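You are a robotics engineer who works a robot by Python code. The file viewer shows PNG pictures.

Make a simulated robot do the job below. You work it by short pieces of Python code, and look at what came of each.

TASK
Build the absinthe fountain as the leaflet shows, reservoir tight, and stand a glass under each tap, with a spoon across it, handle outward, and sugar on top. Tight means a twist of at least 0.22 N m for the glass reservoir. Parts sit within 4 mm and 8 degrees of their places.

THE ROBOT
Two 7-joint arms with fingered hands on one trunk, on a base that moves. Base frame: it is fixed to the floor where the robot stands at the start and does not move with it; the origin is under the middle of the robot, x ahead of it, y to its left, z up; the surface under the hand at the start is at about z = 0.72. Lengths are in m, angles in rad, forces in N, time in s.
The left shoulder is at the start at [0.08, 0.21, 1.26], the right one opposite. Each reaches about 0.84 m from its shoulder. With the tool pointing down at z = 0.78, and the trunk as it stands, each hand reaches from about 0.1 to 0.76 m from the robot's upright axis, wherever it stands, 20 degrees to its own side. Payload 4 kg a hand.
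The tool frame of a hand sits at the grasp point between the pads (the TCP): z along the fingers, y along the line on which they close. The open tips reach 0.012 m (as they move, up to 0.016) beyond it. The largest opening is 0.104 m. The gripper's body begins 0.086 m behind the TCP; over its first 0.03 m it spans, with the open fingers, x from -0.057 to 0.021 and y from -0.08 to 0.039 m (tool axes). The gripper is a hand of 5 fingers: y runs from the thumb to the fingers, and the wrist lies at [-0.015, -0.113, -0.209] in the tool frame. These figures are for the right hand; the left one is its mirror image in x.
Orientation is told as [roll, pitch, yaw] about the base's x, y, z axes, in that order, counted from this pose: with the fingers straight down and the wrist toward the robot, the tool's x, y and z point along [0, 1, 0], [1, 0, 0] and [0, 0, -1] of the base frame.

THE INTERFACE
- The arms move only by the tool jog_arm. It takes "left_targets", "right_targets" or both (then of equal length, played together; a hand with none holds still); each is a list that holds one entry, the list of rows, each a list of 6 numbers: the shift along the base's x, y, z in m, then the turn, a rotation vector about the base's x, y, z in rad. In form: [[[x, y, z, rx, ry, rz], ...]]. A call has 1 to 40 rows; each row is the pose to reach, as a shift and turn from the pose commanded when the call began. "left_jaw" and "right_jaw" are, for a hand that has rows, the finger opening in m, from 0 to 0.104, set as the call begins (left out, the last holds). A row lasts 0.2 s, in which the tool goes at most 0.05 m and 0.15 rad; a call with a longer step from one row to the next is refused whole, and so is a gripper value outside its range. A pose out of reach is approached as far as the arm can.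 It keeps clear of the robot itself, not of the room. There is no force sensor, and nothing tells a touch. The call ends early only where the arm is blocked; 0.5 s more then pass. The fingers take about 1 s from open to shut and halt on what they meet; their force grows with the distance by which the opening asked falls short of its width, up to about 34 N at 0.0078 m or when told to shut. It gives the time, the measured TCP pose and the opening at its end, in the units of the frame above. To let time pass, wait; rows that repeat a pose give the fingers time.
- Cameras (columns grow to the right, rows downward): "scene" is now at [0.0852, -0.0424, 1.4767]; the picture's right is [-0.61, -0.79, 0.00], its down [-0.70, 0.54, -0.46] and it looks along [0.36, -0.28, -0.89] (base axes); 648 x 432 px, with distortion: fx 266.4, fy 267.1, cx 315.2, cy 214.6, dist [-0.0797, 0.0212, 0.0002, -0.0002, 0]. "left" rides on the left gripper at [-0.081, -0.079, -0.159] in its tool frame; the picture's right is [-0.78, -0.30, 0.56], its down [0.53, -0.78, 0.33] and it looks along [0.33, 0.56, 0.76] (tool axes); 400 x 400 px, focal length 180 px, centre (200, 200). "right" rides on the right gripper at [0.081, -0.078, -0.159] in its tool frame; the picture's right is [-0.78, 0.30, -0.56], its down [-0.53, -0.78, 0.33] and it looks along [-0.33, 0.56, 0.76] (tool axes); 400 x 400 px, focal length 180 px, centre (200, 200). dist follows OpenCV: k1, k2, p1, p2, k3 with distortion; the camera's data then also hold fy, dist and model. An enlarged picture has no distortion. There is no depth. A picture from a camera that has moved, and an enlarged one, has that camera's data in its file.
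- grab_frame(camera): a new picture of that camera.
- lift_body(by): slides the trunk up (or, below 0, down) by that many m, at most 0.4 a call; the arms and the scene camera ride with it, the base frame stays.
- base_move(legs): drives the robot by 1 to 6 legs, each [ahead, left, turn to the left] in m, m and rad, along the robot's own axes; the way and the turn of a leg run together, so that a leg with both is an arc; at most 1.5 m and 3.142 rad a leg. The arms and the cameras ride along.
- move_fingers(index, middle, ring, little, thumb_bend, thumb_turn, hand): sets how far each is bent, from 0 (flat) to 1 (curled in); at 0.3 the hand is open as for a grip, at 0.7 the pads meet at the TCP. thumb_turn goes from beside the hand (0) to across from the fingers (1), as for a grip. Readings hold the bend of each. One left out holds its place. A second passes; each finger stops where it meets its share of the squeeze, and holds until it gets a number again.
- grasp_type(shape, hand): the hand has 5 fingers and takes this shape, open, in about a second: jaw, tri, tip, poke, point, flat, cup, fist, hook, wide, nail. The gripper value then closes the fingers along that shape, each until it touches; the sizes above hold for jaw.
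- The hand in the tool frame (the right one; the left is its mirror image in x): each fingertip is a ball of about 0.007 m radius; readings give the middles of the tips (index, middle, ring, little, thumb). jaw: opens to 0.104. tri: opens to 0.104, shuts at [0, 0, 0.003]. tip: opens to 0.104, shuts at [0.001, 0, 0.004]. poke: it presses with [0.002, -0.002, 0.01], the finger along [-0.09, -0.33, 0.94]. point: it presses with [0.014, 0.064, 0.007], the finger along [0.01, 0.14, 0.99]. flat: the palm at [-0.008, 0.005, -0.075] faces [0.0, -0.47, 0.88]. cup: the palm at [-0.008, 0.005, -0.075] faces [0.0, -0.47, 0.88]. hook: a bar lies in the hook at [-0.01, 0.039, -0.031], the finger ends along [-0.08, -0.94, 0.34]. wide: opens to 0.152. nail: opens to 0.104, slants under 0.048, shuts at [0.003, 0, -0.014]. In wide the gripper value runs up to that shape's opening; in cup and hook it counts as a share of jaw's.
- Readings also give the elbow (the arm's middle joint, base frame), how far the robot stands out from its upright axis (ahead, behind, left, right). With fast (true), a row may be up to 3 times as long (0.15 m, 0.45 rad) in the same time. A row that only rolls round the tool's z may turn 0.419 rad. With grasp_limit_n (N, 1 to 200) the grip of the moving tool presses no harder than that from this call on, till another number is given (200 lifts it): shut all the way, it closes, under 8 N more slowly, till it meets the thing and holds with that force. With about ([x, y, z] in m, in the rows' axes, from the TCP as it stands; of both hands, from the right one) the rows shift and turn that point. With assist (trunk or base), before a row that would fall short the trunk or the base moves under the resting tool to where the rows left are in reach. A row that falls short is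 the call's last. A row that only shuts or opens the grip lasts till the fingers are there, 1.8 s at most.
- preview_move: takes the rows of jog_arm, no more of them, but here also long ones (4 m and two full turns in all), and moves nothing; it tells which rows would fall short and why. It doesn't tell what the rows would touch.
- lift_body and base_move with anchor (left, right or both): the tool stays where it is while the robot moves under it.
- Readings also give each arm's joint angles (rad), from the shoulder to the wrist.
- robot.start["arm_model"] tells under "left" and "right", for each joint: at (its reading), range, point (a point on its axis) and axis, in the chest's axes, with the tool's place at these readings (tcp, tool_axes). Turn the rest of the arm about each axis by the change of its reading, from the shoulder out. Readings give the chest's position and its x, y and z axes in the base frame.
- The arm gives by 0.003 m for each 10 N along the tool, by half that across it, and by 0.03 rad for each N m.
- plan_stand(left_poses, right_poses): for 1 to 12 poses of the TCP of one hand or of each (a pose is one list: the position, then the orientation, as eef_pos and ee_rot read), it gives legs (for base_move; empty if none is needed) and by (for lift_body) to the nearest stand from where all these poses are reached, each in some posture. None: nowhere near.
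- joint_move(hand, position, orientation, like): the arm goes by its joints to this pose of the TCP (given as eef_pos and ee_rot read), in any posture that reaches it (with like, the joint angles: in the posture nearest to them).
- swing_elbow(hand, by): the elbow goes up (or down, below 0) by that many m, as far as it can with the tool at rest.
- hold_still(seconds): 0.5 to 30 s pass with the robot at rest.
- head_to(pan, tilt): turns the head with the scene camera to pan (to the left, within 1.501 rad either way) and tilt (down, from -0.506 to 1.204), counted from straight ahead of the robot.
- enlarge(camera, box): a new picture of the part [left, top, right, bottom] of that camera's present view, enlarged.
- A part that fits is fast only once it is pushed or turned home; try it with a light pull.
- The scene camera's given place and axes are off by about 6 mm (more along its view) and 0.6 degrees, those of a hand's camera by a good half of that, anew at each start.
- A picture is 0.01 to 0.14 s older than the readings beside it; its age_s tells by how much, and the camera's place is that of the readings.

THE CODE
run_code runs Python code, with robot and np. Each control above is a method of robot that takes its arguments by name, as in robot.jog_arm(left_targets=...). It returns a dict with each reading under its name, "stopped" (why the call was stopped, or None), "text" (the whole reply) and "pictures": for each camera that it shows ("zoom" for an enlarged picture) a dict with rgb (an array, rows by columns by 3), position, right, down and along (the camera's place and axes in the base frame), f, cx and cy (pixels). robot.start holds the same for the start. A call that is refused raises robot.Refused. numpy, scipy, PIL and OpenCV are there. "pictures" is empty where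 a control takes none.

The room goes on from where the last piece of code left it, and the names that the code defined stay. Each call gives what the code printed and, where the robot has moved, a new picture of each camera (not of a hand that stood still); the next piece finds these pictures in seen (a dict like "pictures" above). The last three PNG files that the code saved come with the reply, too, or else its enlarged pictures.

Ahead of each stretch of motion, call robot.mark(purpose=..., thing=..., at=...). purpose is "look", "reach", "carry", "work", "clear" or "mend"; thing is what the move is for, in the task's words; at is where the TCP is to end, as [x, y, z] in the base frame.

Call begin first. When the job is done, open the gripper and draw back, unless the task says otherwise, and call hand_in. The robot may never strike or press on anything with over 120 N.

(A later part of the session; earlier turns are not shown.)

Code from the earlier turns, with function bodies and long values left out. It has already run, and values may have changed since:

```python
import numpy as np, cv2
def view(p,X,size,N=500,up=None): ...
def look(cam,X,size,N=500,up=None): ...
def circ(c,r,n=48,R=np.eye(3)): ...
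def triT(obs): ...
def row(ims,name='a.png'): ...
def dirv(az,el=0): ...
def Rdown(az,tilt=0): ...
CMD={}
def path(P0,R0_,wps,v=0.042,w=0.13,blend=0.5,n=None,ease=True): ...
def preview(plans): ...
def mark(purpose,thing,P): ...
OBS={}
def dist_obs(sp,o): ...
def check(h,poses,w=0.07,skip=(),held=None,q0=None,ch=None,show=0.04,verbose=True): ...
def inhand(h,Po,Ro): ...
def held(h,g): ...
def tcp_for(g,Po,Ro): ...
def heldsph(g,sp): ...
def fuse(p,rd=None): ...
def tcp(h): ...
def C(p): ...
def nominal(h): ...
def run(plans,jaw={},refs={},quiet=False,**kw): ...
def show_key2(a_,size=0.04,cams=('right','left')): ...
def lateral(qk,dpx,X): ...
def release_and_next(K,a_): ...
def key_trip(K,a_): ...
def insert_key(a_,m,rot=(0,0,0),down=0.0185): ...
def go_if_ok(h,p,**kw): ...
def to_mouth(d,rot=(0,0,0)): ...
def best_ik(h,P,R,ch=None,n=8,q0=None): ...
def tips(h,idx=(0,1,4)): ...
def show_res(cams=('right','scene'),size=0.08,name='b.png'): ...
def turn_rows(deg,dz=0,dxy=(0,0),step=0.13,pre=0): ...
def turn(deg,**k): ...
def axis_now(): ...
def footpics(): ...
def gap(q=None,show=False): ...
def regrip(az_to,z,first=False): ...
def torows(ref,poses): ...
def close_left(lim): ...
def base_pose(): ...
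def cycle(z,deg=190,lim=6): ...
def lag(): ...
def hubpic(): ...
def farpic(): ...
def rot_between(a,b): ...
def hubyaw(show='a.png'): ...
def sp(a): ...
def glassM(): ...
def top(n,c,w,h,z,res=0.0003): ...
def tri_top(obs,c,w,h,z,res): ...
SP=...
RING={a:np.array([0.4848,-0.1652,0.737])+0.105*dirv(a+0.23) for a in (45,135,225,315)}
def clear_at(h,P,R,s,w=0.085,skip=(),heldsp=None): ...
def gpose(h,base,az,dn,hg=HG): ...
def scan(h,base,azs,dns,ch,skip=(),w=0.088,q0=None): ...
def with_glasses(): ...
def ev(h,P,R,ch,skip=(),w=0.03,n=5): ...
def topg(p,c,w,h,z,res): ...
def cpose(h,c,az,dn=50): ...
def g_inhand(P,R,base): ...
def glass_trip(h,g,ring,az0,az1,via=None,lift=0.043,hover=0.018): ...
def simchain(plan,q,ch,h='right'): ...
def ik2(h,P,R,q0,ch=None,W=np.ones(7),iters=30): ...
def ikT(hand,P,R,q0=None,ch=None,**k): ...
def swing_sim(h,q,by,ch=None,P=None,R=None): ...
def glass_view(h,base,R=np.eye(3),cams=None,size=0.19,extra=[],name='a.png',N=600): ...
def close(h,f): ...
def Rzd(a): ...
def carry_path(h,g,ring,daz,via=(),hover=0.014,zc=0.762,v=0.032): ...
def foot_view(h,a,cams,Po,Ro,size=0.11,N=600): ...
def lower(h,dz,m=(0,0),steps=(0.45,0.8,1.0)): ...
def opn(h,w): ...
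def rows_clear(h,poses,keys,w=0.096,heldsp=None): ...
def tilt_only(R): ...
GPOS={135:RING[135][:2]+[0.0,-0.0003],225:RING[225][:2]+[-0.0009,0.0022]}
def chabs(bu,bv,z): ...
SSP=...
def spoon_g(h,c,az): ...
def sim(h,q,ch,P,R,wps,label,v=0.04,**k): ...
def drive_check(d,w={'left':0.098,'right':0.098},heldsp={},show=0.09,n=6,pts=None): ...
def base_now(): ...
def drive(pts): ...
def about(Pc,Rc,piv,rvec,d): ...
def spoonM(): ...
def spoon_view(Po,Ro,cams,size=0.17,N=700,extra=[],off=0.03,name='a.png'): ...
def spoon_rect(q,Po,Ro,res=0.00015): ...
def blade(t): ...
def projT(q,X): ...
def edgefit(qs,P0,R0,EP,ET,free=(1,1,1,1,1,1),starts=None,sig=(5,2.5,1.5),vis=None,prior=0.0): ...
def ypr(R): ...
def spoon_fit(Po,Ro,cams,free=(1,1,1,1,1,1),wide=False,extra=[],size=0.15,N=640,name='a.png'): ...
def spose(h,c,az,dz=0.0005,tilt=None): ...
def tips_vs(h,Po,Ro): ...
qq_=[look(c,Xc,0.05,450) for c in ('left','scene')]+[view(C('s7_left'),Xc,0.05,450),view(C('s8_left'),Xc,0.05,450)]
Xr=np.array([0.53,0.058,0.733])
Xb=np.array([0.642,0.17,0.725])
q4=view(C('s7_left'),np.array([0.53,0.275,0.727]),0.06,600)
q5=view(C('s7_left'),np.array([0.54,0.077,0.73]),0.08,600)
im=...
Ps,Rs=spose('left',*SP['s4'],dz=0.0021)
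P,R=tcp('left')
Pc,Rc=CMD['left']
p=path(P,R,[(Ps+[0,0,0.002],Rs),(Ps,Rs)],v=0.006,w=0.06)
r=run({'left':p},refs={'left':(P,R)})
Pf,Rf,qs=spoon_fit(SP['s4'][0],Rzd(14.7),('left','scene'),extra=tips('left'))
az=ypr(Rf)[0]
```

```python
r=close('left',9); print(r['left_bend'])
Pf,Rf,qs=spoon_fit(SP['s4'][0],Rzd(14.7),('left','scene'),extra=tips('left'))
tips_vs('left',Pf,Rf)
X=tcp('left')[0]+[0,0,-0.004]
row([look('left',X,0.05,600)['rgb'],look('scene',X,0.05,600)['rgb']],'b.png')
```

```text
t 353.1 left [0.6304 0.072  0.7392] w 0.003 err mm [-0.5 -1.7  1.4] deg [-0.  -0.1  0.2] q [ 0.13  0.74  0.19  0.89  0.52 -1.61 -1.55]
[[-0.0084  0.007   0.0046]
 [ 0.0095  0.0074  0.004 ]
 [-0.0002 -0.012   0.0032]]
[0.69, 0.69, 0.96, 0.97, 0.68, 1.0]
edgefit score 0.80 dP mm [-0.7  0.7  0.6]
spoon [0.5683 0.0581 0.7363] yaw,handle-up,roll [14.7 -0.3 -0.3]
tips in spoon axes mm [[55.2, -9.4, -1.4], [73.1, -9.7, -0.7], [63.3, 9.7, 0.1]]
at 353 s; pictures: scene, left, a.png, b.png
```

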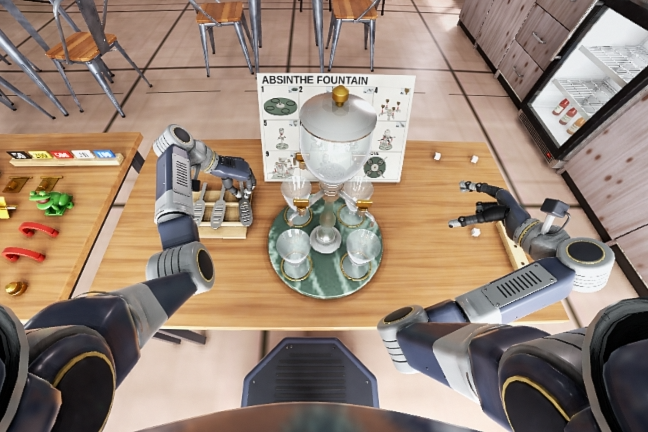

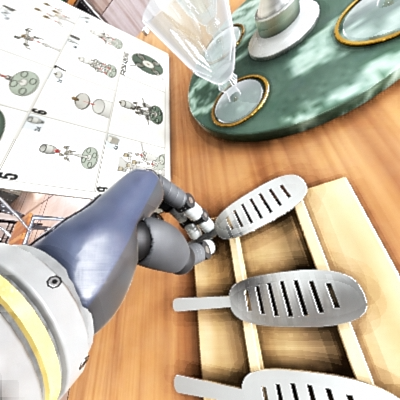

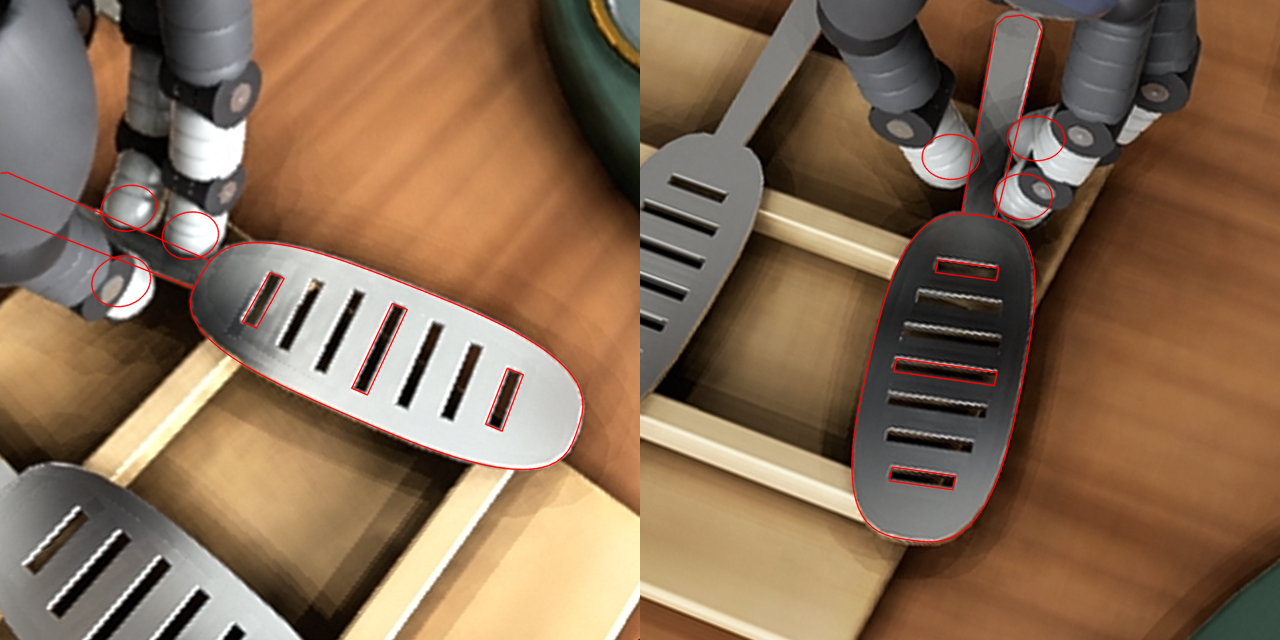

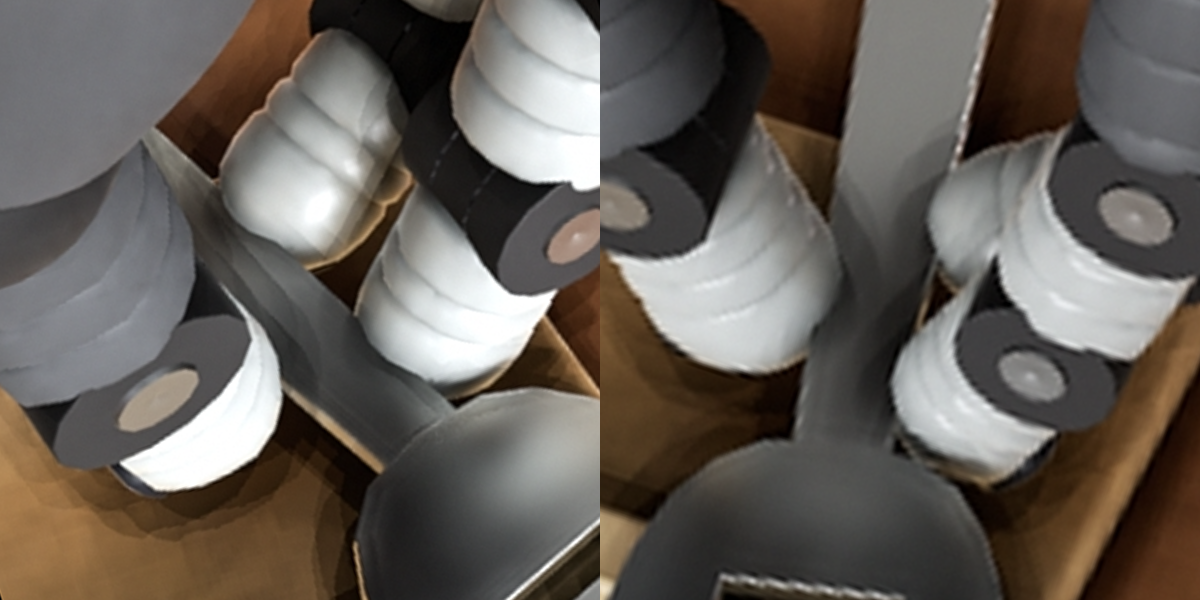

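```python
gS=inhand('left',Pf,Rf)
def ypr_hand(h,Pf,Rf):
    g=inhand(h,Pf,Rf); print('in hand mm',np.round(g[0]*1e3,1),'x axis',np.round(g[1][:,0],3),'y axis',np.round(g[1][:,1],3)); return g
ypr_hand('left',Pf,Rf)
Pc,Rc=CMD['left']
p=[(Pc+[0,0,0.003],Rc),(Pc+[0,0.001,0.007],Rzd(-1)@Rc),(Pc+[0,0.003,0.009],Rzd(-4)@Rc),(Pc+[0,0.005,0.009],Rzd(-7)@Rc)]
r=run({'left':p},refs={'left':CMD['left']}); print(np.array(r['left_fingertips'])[[0,1,4]])
Pf,Rf,qs=spoon_fit(*held('left',gS),('left','scene'),wide=True,extra=tips('left'))
tips_vs('left',Pf,Rf); g2=ypr_hand('left',Pf,Rf)
```

```text
in hand mm [-63.6  -2.6   2.8] x axis [1.    0.005 0.008] y axis [ 0.005 -1.     0.003]
t 354.4 left [0.6324 0.0774 0.7486] w 0.0024 err mm [ 1.5 -1.3  1.8] deg [-0.1 -0.1  0.1] q [ 0.15  0.81  0.17  0.81  0.52 -1.68 -1.66]
[[-0.008   0.0078  0.0055]
 [ 0.008   0.0078  0.0044]
 [-0.0002 -0.012   0.0032]]
edgefit score 0.82 dP mm [ 0.4 -3.4 -3.4]
spoon [0.5695 0.068  0.7423] yaw,handle-up,roll [9.6 3.  1.3]
tips in spoon axes mm [[55.3, -8.9, -1.8], [71.3, -9.4, -1.5], [63.8, 10.7, -0.5]]
in hand mm [-63.6   0.8   6.2] x axis [ 0.998 -0.032 -0.051] y axis [-0.033 -0.999 -0.025]
at 354 s; pictures: scene, left, a.png
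```

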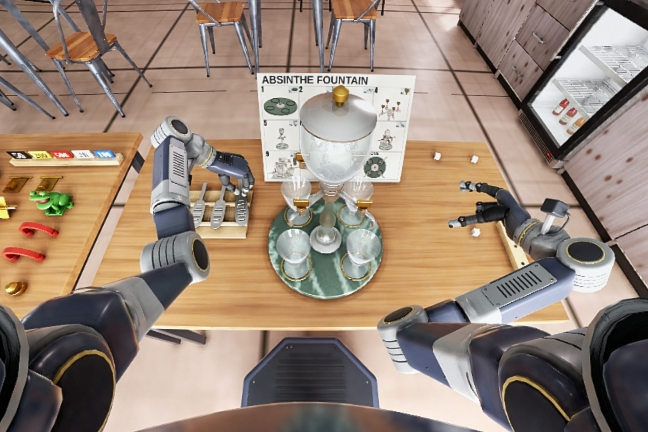

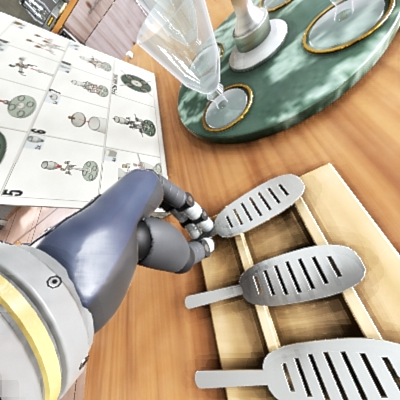

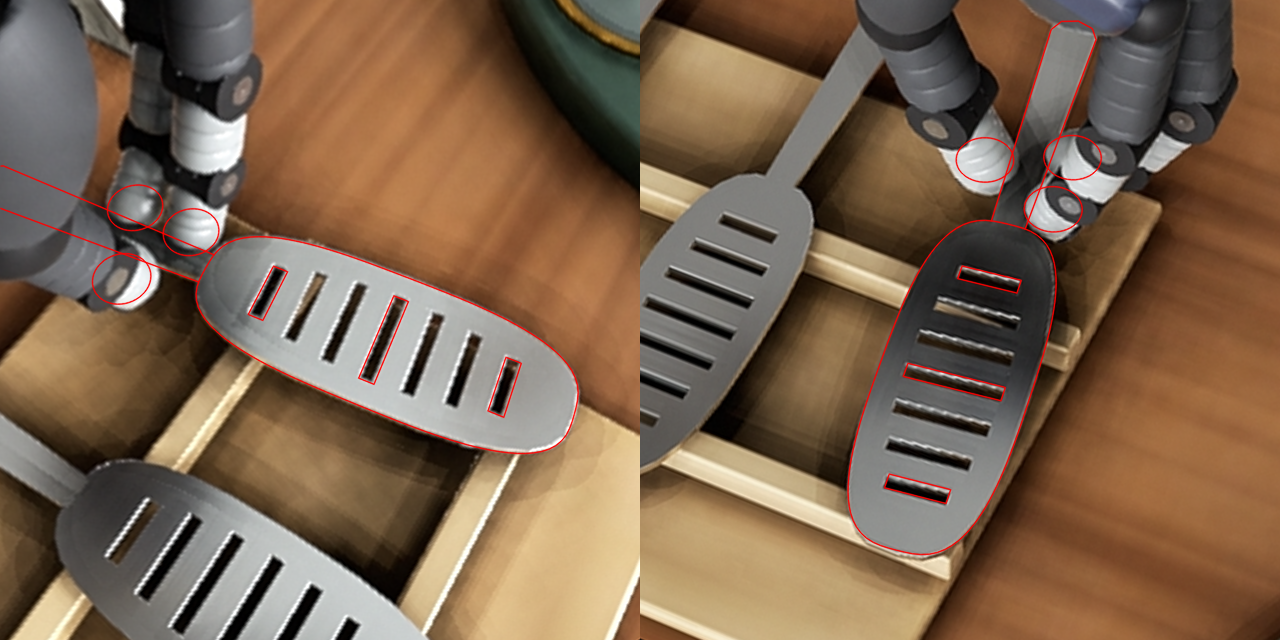

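```python
gS=g2
mark('carry','spoon',spose('left',RING[45]+[0,0,0.1295],45)[0])
Pc,Rc=CMD['left']
p=[(Pc+[0,0.004*s,0.014*s],Rc) for s in (0.15,0.45,0.8,1.0)]
r=run({'left':p},refs={'left':CMD['left']}); print(np.array(r['left_fingertips'])[[0,1,4]])
Pf,Rf,qs=spoon_fit(*held('left',gS),('left','scene'),wide=True,extra=tips('left'))
tips_vs('left',Pf,Rf); g2=ypr_hand('left',Pf,Rf)
```

```text
t 355.5 left [0.6316 0.0818 0.7634] w 0.0024 err mm [ 0.7 -0.9  2.6] deg [ 0.  -0.2  0.1] q [ 0.16  0.82  0.17  0.84  0.53 -1.71 -1.64]
[[-0.008   0.0078  0.0055]
 [ 0.008   0.0078  0.0044]
 [-0.0002 -0.012   0.0032]]
edgefit score 0.77 dP mm [-0.   0.3  0.3]
spoon [0.5687 0.0726 0.7572] yaw,handle-up,roll [9.5 3.3 1.2]
tips in spoon axes mm [[55.3, -9.0, -2.3], [71.3, -9.4, -2.1], [63.8, 10.6, -0.9]]
in hand mm [-63.6   0.5   5.9] x axis [ 0.998 -0.029 -0.053] y axis [-0.03  -0.999 -0.022]
at 356 s; pictures: scene, left, a.png
```

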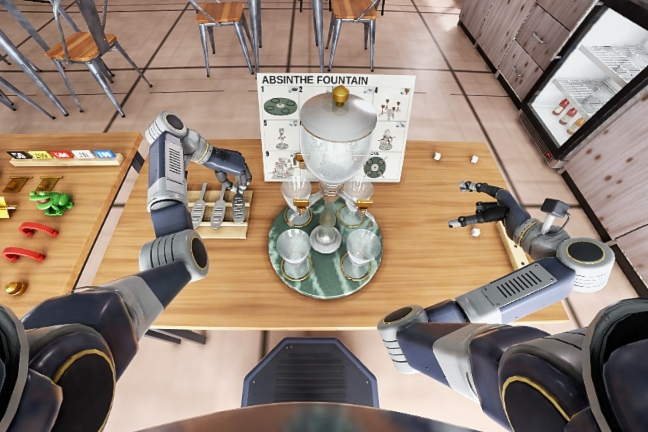

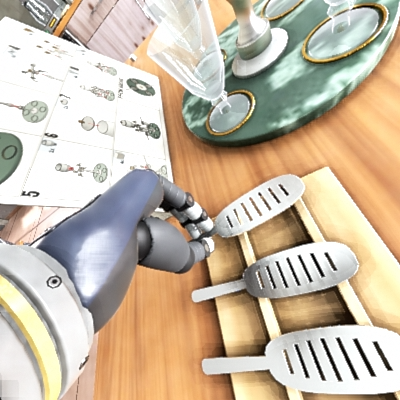

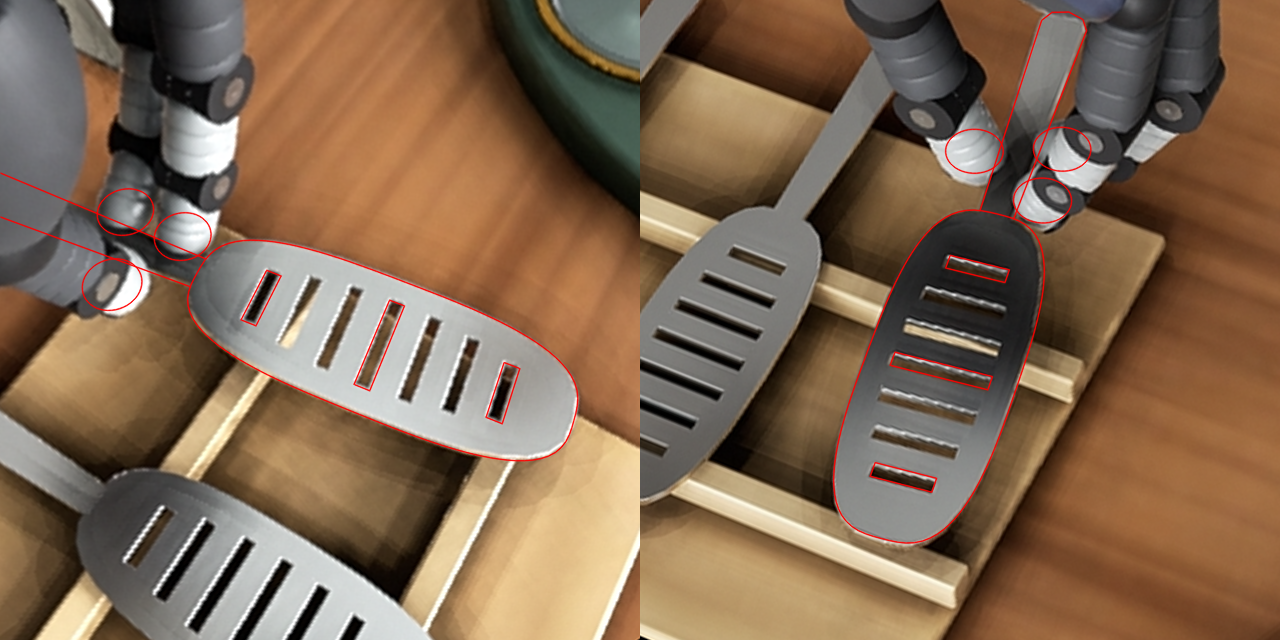

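```python
gS=g2; ZR=0.864
def spoon_target(a,hover=0.0):
    c=(RING[a][:2]+GPOS[a])/2
    return np.r_[c,ZR+0.0025+hover],Rzd(a+0.23)
P,R=tcp('left')
Pt,Rt=tcp_for(gS,*spoon_target(45,0.011))
Pa,Ra=tcp_for(gS,spoon_target(45,0.02)[0]+np.array([0.01,0.06,0]),Rzd(42))
pc=path(P,R,[(P+[0,-0.005,0.05],None),(Pa,Ra),(Pt+[0,0,0.006],Rt),(Pt,Rt)],v=0.024,w=0.08)
hs=heldsph(gS,SSP)
rows_clear('left',pc,['G45','G135','column','leaflet','spout45','res'],0.008,hs)
check('left',pc,w=0.008,held=hs,skip=('table','spoons'),show=0.06); preview({'left':pc})
```

```text
G45 [103, 102, 96, 84, 67, 51, 35, 19, 6, 12, 16, 14, 12, 8]
G135 [146, 145, 140, 132, 121, 112, 103, 96, 91, 87, 80, 74, 72, 72]
column [198, 196, 191, 179, 163, 148, 133, 119, 106, 93, 75, 53, 38, 37]
leaflet [62, 67, 74, 78, 81, 84, 88, 93, 99, 104, 109, 113, 115, 113]
spout45 [167, 158, 148, 139, 130, 121, 113, 97, 78, 62, 54, 54, 43, 41]
res [251, 242, 228, 216, 200, 182, 164, 147, 130, 111, 88, 63, 45, 43]
left 14 rows; ik err 0.000 max dq 0.10 marg 0.18 | end q=[-0.22  0.67  0.22  1.52  0.36 -1.7  -0.64] ep=0.000 er=0.00 marg=0.30 elbow=[0.31 0.04 0.9 ] wrist=[0.54 0.06 1.09]
   near: ['G45/held 6mm r8 s0', 'G45/hand 15mm r13 s0', 'arm45/hand 37mm r13 s20', 'column/held 37mm r13 s10', 'spout45/hand 42mm r13 s20', 'res/hand 43mm r13 s28', 'spout45/held 54mm r10 s0']
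14 rows: every row is in reach
left fingertips at the last pose, as now bent (base frame): [[0.525, -0.305, 0.875], [0.54, -0.299, 0.875], [0.555, -0.28, 0.944], [0.566, -0.274, 0.947], [0.526, -0.283, 0.876]]
at 356 s; pictures: scene
```

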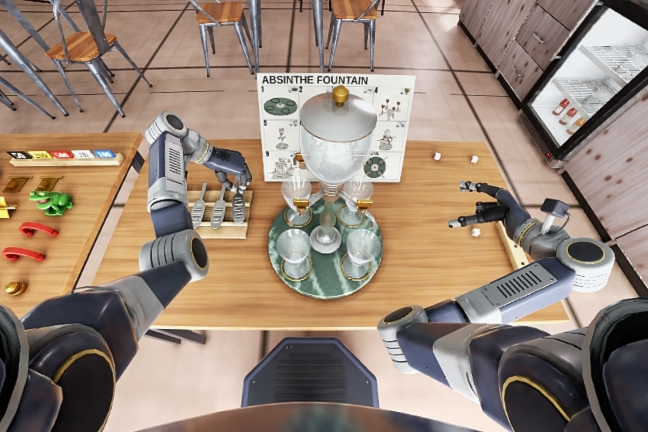

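```python
Pa,Ra=tcp_for(gS,spoon_target(45,0.027)[0]+np.array([0.012,0.095,0]),Rzd(38))
pc=path(P,R,[(P+[0,0.0,0.05],None),(Pa,Ra),(Pt+[0,0,0.009],Rt),(Pt,Rt)],v=0.024,w=0.08)
rows_clear('left',pc,['G45','leaflet','spout45'],0.008,hs)
q=check('left',pc,w=0.008,held=hs,skip=('table','spoons'),show=0.04)
cl=[dist_obs(np.c_[P_+hs[:,:3]@R_.T,hs[:,3]],OBS['G45']).min() for P_,R_ in pc]
if min(cl[:-1])>0.012:
    r=go_if_ok('left',pc)
    Pf,Rf,qs=spoon_fit(*held('left',gS),('left','scene'),extra=[circ(np.r_[GPOS[45],ZR],0.0367)])
    tips_vs('left',Pf,Rf); g2=ypr_hand('left',Pf,Rf)
    row([q['rgb'] for q in qs],'b.png')
```

```text
G45 [104, 104, 101, 93, 79, 66, 53, 40, 31, 24, 22, 20, 17, 13, 8]
leaflet [62, 68, 76, 82, 87, 92, 97, 103, 109, 111, 110, 112, 115, 116, 113]
spout45 [167, 160, 153, 146, 140, 134, 122, 103, 84, 67, 54, 50, 52, 42, 41]
left 15 rows; ik err 0.000 max dq 0.10 marg 0.16 | end q=[-0.22  0.67  0.22  1.52  0.36 -1.7  -0.64] ep=0.000 er=0.00 marg=0.30 elbow=[0.31 0.04 0.9 ] wrist=[0.54 0.06 1.09]
   near: ['G45/held 9mm r14 s2', 'G45/hand 15mm r14 s0', 'arm45/hand 37mm r14 s20', 'column/held 37mm r14 s10']
t 358.9 left [ 0.6049 -0.0466  0.8795] w 0.0024 err mm [ 0.1 -0.2 -0.5] deg [-0.   0.4 -0.1] q [-0.23  0.67  0.24  1.52  0.35 -1.71 -0.65]
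edgefit score 0.68 dP mm [ 0.6 -0.4 -2.1]
spoon [ 0.5594 -0.0913  0.8752] yaw,handle-up,roll [44.3 -0.9  1.3]
tips in spoon axes mm [[55.3, -7.5, 0.5], [71.3, -7.8, 0.9], [63.5, 12.2, 1.6]]
in hand mm [-63.3   1.1   8. ] x axis [ 0.999 -0.016 -0.043] y axis [-0.018 -0.999 -0.04 ]
at 359 s; pictures: scene, left, a.png, b.png
```

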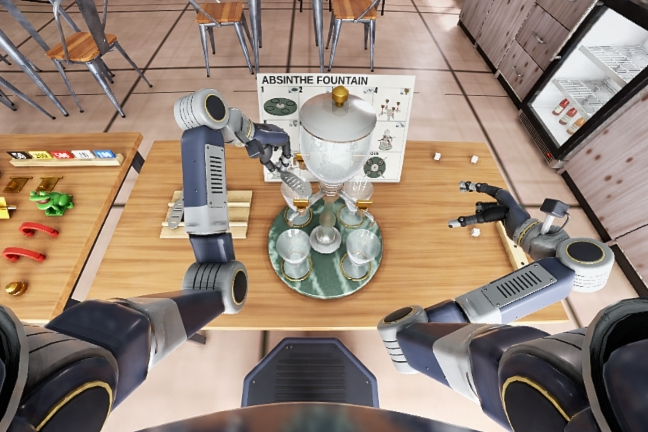

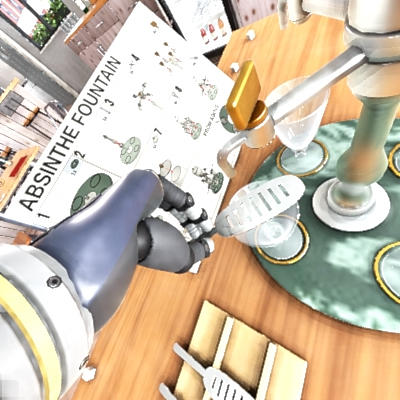

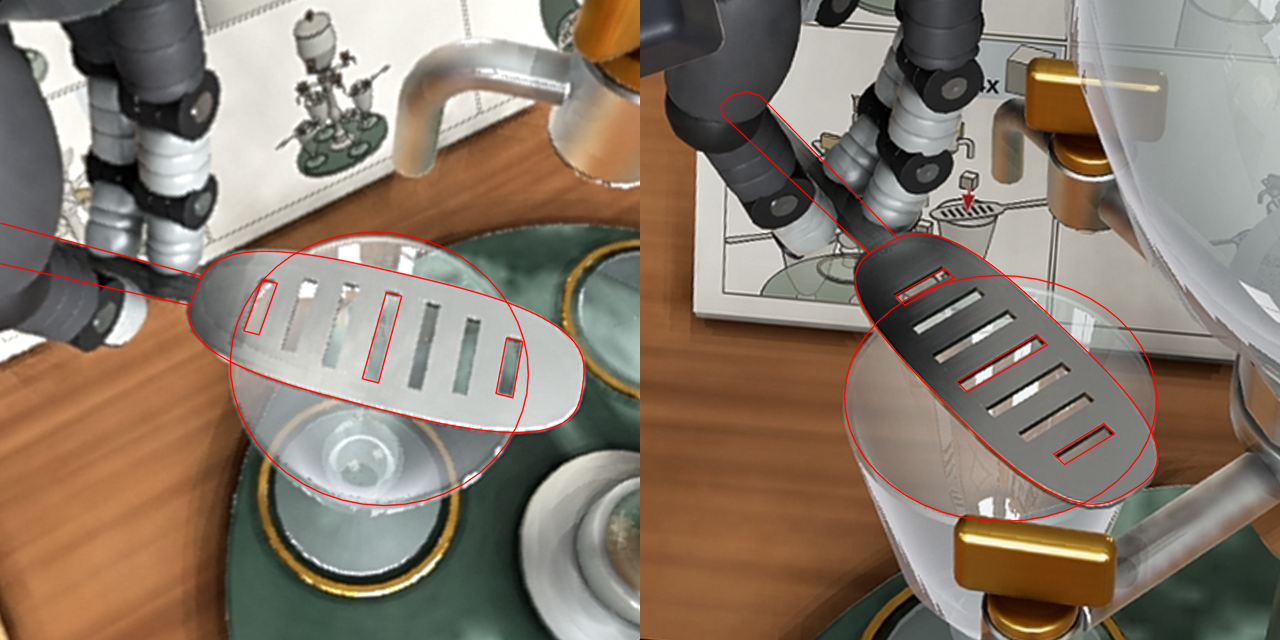

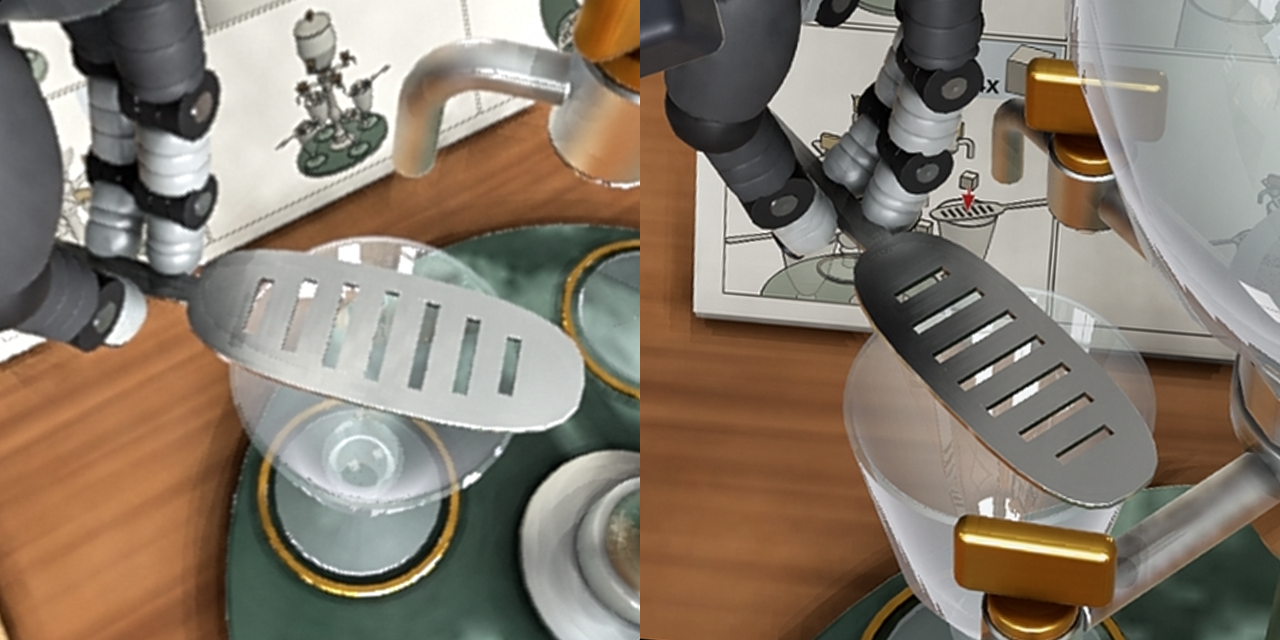

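```python
r=lower('left',0.0108,(0,0),steps=(0.3,0.65,0.9,1.0))
Pf,Rf,qs=spoon_fit(*held('left',gS),('left','scene'),extra=[circ(np.r_[GPOS[45],0.8625],0.0367)])
tips_vs('left',Pf,Rf); g2=ypr_hand('left',Pf,Rf)
Xa=np.r_[GPOS[45],0.864]+0.032*dirv(45)+0.016*dirv(135); Xb=np.r_[GPOS[45],0.864]-0.032*dirv(45)+0.016*dirv(135)
row([look('scene',Xa,0.035,450)['rgb'],look('scene',Xb,0.035,450)['rgb'],look('left',Xa,0.035,450)['rgb'],look('left',Xb,0.035,450)['rgb']],'b.png')
```

```text
t 360.1 left [ 0.6049 -0.0466  0.8682] w 0.0024 err mm [ 0.1 -0.2 -1.1] deg [-0.   0.3 -0.1] q [-0.23  0.65  0.24  1.51  0.36 -1.68 -0.67]
edgefit score 0.60 dP mm [ 0.6 -0.4 -2. ]
spoon [ 0.5596 -0.0913  0.8639] yaw,handle-up,roll [43.8 -1.2  0.2]
tips in spoon axes mm [[55.3, -7.0, 0.5], [71.3, -7.1, 1.0], [63.3, 12.8, 2.1]]
in hand mm [-63.3   1.2   7.9] x axis [ 0.999 -0.006 -0.037] y axis [-0.007 -1.    -0.024]
at 360 s; pictures: scene, left, a.png, b.png
```

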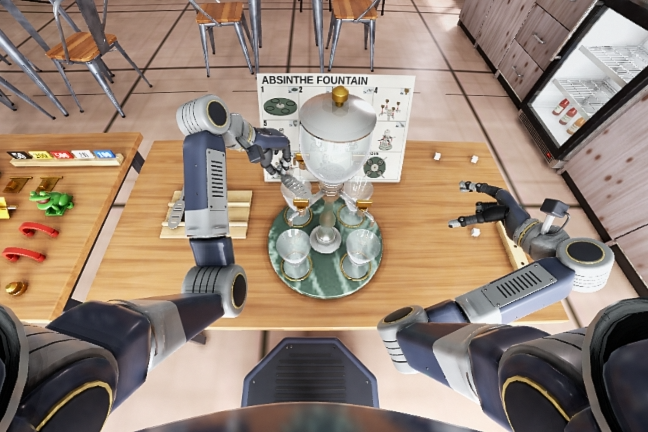

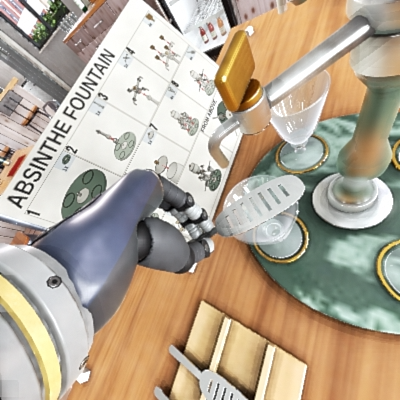

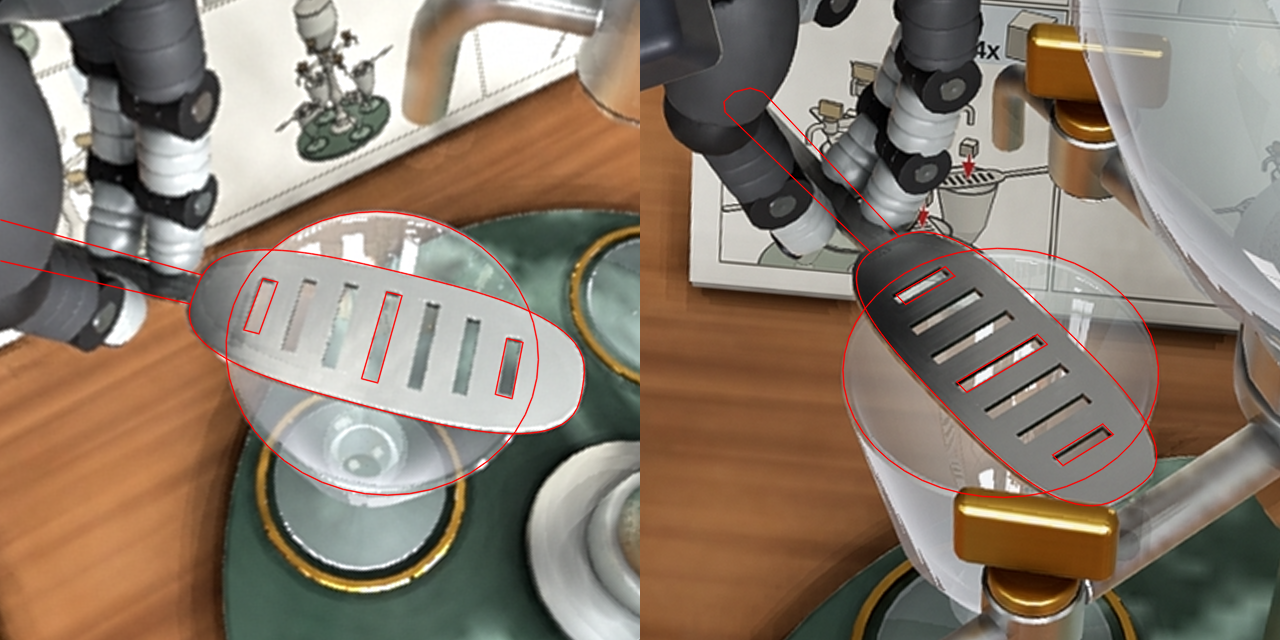

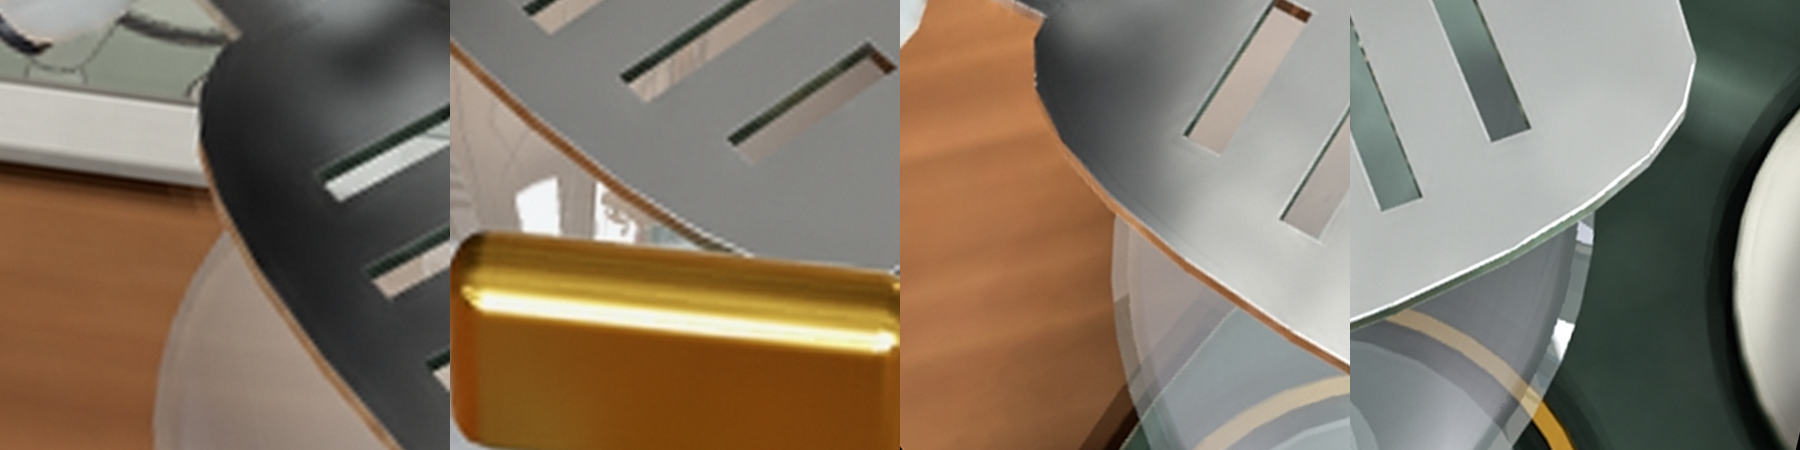

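```python
r=lower('left',0.0015,(0,0),steps=(1.0,))
Pf,Rf,qs=spoon_fit(*held('left',g2),('left','scene'),name='b.png'); ypr_hand('left',Pf,Rf)
mark('clear','spoon',CMD['left'][0]+[0,0,0.03])
r=opn('left',0.028)
Pf,Rf,qs=spoon_fit(Pf,Rf,('left','scene'),extra=[circ(np.r_[GPOS[45],0.862],0.0367)])
tips_vs('left',Pf,Rf)
```

```text
t 360.5 left [ 0.6042 -0.0464  0.8672] w 0.0024 err mm [-0.6  0.  -0.5] deg [-0.   0.4 -0.2] q [-0.23  0.64  0.24  1.51  0.36 -1.68 -0.67]
edgefit score 0.64 dP mm [-0.2  0.2  1.1]
spoon [ 0.5586 -0.0908  0.8641] yaw,handle-up,roll [43.7 -1.8  0.3]
in hand mm [-63.4   0.9   6.8] x axis [ 1.    -0.006 -0.026] y axis [-0.007 -1.    -0.024]
t 362.2 left [ 0.6042 -0.0465  0.8673] w 0.026 err mm [-0.6 -0.  -0.5] deg [-0.   0.4 -0.2] q [-0.23  0.64  0.24  1.51  0.36 -1.68 -0.67]
edgefit score 0.69 dP mm [ 0.2 -0.3 -0.5]
spoon [ 0.5588 -0.0911  0.8637] yaw,handle-up,roll [44.2 -1.6  0.1]
tips in spoon axes mm [[55.8, -21.0, 0.8], [71.0, -22.8, 1.6], [64.0, 22.8, 2.1]]
at 362 s; pictures: scene, left, b.png, a.png
```

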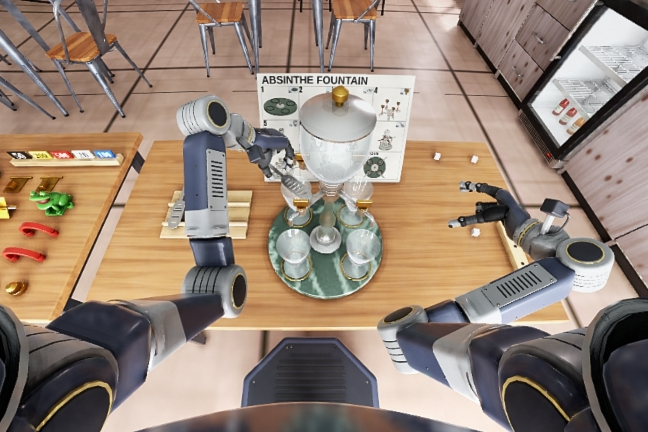

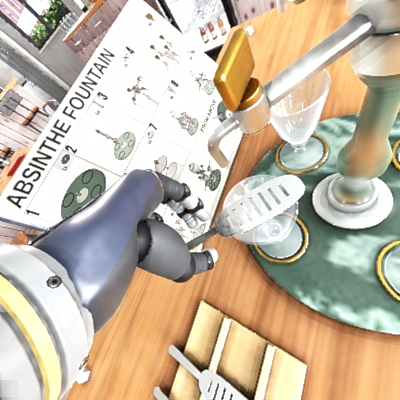

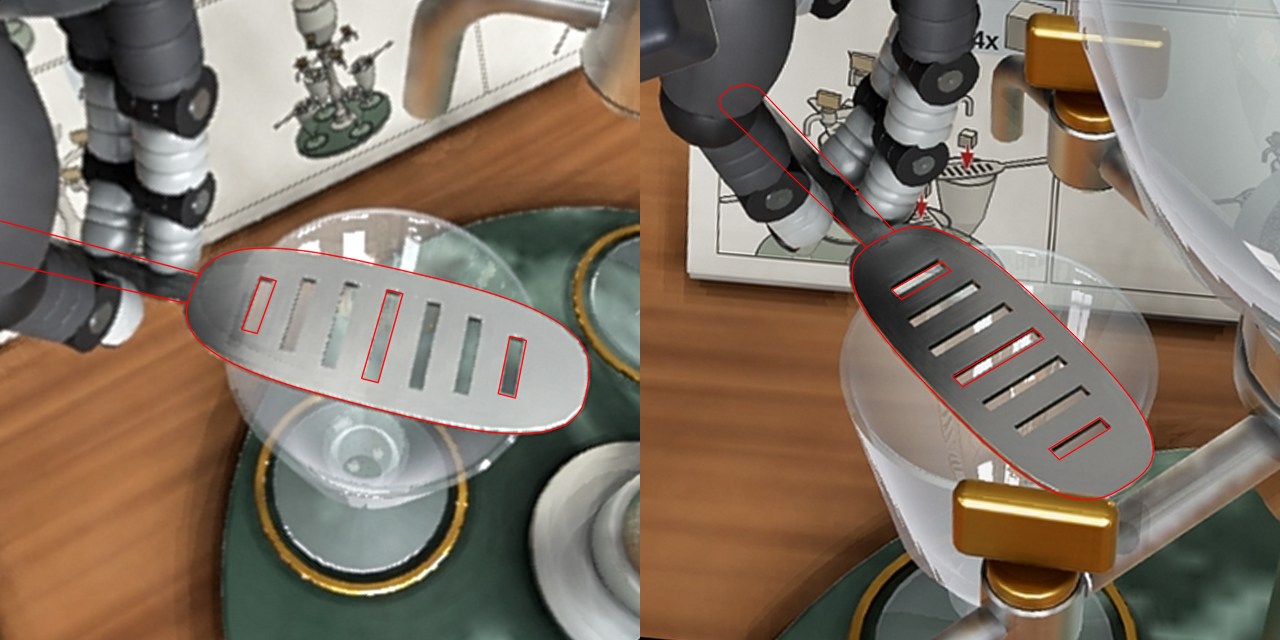

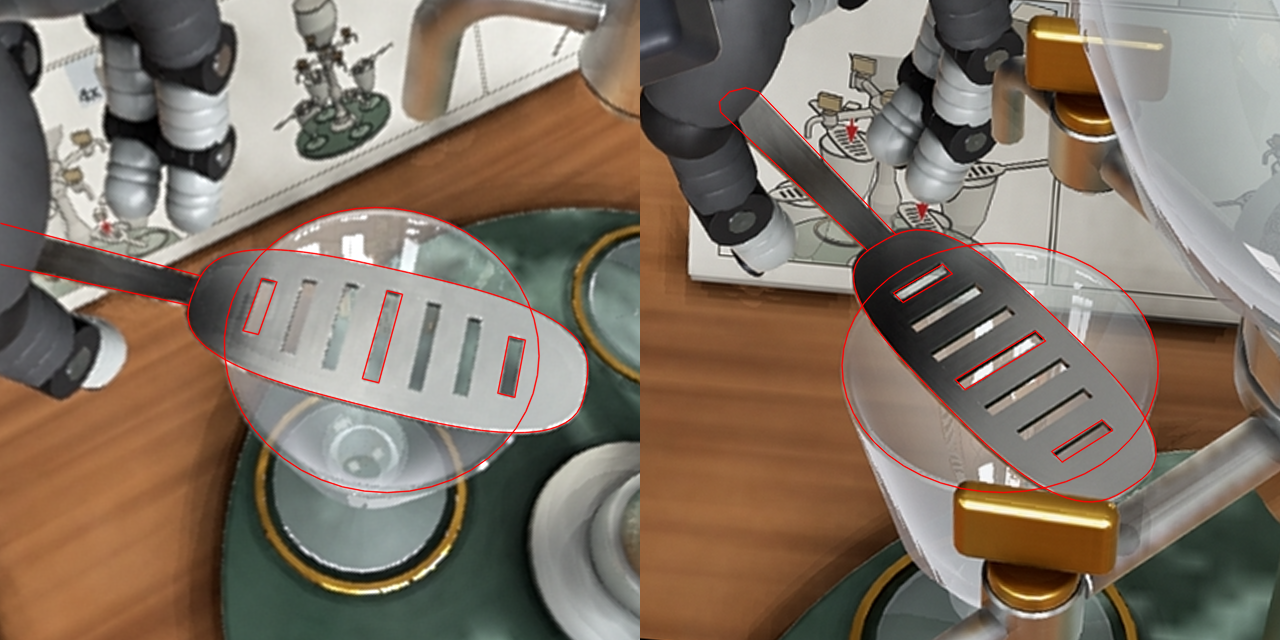

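```python
SPOS={45:(Pf.copy(),44.2)}; ZR=0.8622
def add_spoon_obs(a):
    c=np.r_[RING[a][:2],0.8635]
    OBS['Sb%d'%a]=('box',c,(0.094,0.036,0.003),Rzd(a)); OBS['Sh%d'%a]=('cap',c+0.047*dirv(a),c+0.108*dirv(a),0.005)
add_spoon_obs(45)
P,R=tcp('left'); Ps,Rs=spose('left',*SP['s3'],dz=0.0026)
p=path(P,R,[(P+[0,0,0.022],R),(P+[0.005,0.06,0.022],Rdown(-52)),(Ps+[0,-0.01,0.06],None),(Ps+[0,0,0.03],Rs),(Ps+[0,0,0.012],Rs)],v=0.034,w=0.12)
rows_clear('left',p,['Sh45','Sb45','spout45','spoons'],0.028)
check('left',p,w=0.028,skip=('table','spoons')); preview({'left':p})
```

```text
Sh45 [7, 9, 8, 14, 27, 45, 71, 89, 96, 98, 101, 104, 106, 107, 108]
Sb45 [3, 17, 35, 54, 74, 95, 119, 136, 142, 142, 143, 145, 147, 149, 150]
spout45 [41, 51, 70, 94, 119, 145, 173, 192, 200, 202, 204, 207, 211, 215, 218]
spoons [143, 145, 139, 126, 107, 86, 65, 50, 41, 36, 31, 25, 17, 8, 0]
left 15 rows; ik err 0.000 max dq 0.11 marg 0.22 | end q=[ 0.27  0.92  0.16  0.61  0.48 -1.75 -1.88] ep=0.000 er=0.00 marg=0.26 elbow=[0.36 0.14 0.95] wrist=[0.64 0.25 0.96]
   near: ['Sb45/hand 3mm r0 s0', 'Sh45/hand 8mm r0 s16', 'G45/hand 15mm r0 s0', 'arm45/hand 37mm r0 s20']
15 rows: every row is in reach
left fingertips at the last pose, as now bent (base frame): [[0.611, -0.154, 0.745], [0.625, -0.162, 0.746], [0.652, -0.143, 0.806], [0.662, -0.146, 0.812], [0.635, -0.118, 0.747]]
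at 362 s; pictures: scene
```

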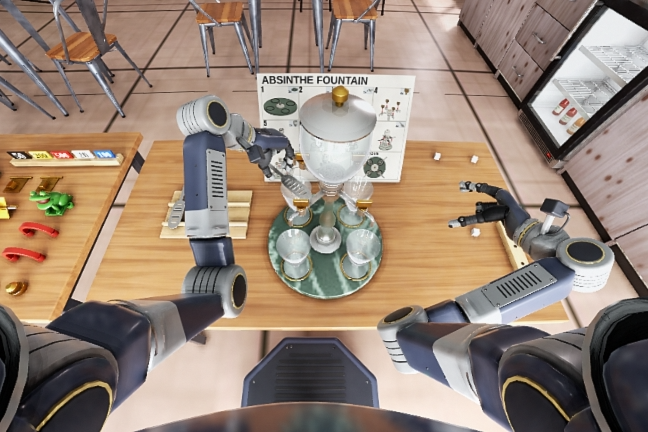

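```python
p=path(P,R,[(P+[0,0,0.036],R),(P+[0.005,0.065,0.03],Rdown(-52)),(Ps+[0,-0.01,0.06],None),(Ps+[0,0,0.03],Rs),(Ps+[0,0,0.012],Rs)],v=0.032,w=0.12)
rows_clear('left',p,['Sh45','Sb45','spout45','res'],0.028)
mark('reach','spoon',Ps)
r=go_if_ok('left',p)
def spoon_rel(h,k,cams=None,free=(1,1,1,0,0,1)):
    Pf,Rf,qs=spoon_fit(SP[k][0],Rzd(SP[k][1]),cams or (h,'scene'),free=free,extra=tips(h))
    P,R=fuse(qs[0]['raw']) if 'raw' in qs[0] and False else tcp(h)
    az=ypr(Rf)[0]; tips_vs(h,Pf,Rzd(az)); print('TCP in spoon axes mm',np.round(Rzd(az).T@(P-Pf)*1e3,1)); return Pf,az,P,R
Pf,az,P,R=spoon_rel('left','s3')
```

```text
Sh45 [7, 17, 21, 18, 22, 34, 50, 73, 90, 96, 98, 101, 104, 106, 107, 108]
Sb45 [3, 18, 34, 47, 63, 81, 99, 121, 137, 142, 142, 143, 145, 148, 149, 150]
spout45 [41, 47, 62, 81, 104, 126, 149, 174, 193, 200, 202, 204, 207, 211, 215, 218]
res [43, 50, 71, 101, 128, 151, 176, 202, 226, 245, 261, 278, 286, 290, 296, 301]
t 366.6 left [0.626  0.1352 0.7488] w 0.0255 err mm [-0.8 -0.3 -1.8] deg [-0.3  0.2  0.3] q [ 0.27  0.92  0.16  0.62  0.49 -1.75 -1.88]
edgefit score 0.76 dP mm [-0.2 -0.4 -0.3]
spoon [0.5626 0.1347 0.7357] yaw,handle-up,roll [0.2 0.  0. ]
tips in spoon axes mm [[56.3, -21.2, 7.9], [71.5, -22.7, 9.1], [63.5, 22.7, 10.1]]
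TCP in spoon axes mm [63.4  0.2 13.1]
at 367 s; pictures: scene, left, a.png
```

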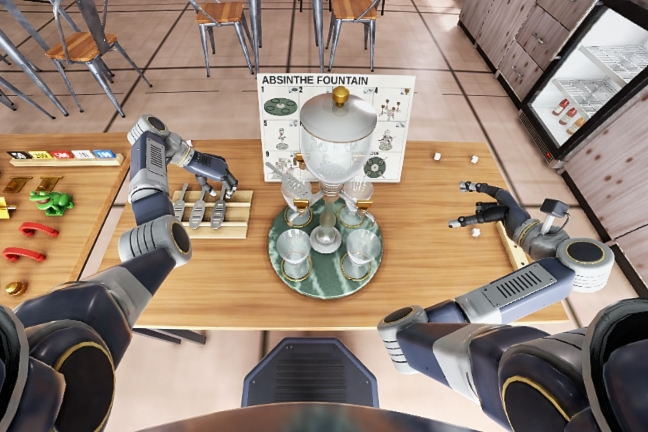

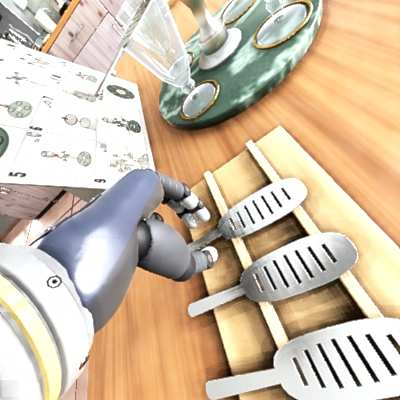

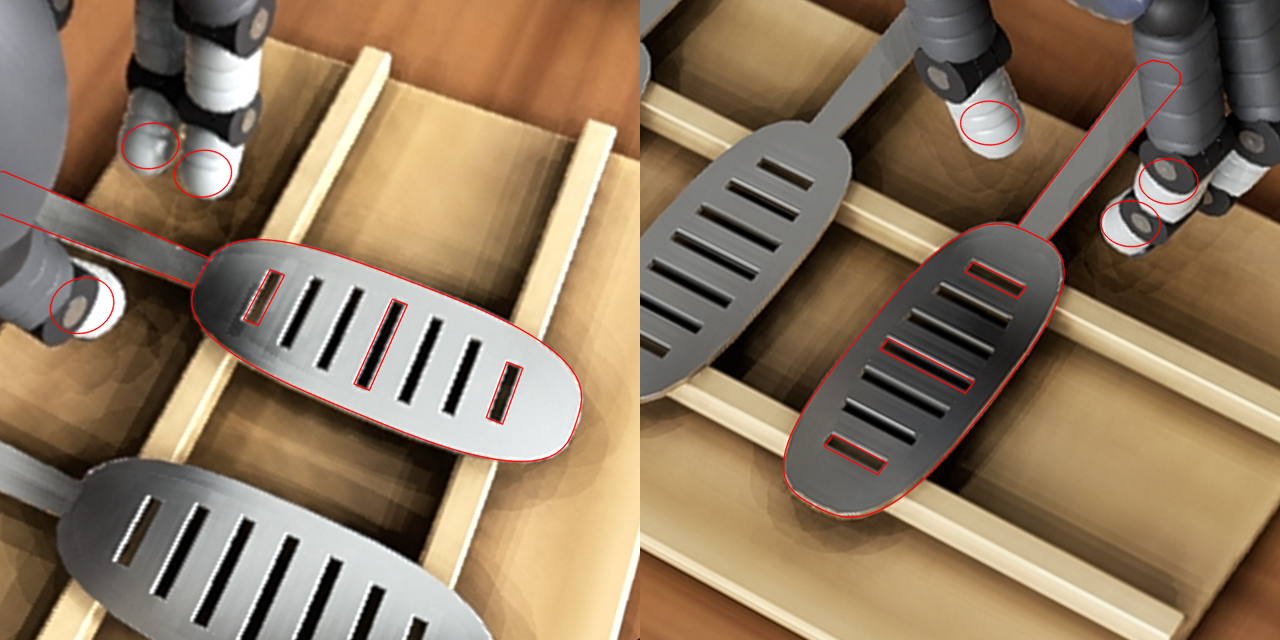

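```python
r=lower('left',0.0104,(0.0004,-0.001),steps=(0.4,0.8,1.0))
Pf,az,P,R=spoon_rel('left','s3'); print(np.array(r['left_fingertips'])[[0,1,4]])
```

```text
t 367.4 left [0.6275 0.1347 0.7396] w 0.0255 err mm [ 0.3  0.3 -0.6] deg [-0.3  0.1  0.3] q [ 0.27  0.92  0.16  0.58  0.49 -1.72 -1.89]
edgefit score 0.74 dP mm [ 0.4 -0.  -1.2]
spoon [0.5632 0.1351 0.7348] yaw,handle-up,roll [0.1 0.  0. ]
tips in spoon axes mm [[57.2, -22.0, -0.3], [72.4, -23.5, 0.8], [64.4, 22.0, 1.8]]
TCP in spoon axes mm [64.4 -0.5  4.8]
[[-0.0073  0.0214  0.0053]
 [ 0.0079  0.023   0.0041]
 [ 0.0002 -0.0225  0.0029]]
at 367 s; pictures: scene, left, a.png
```

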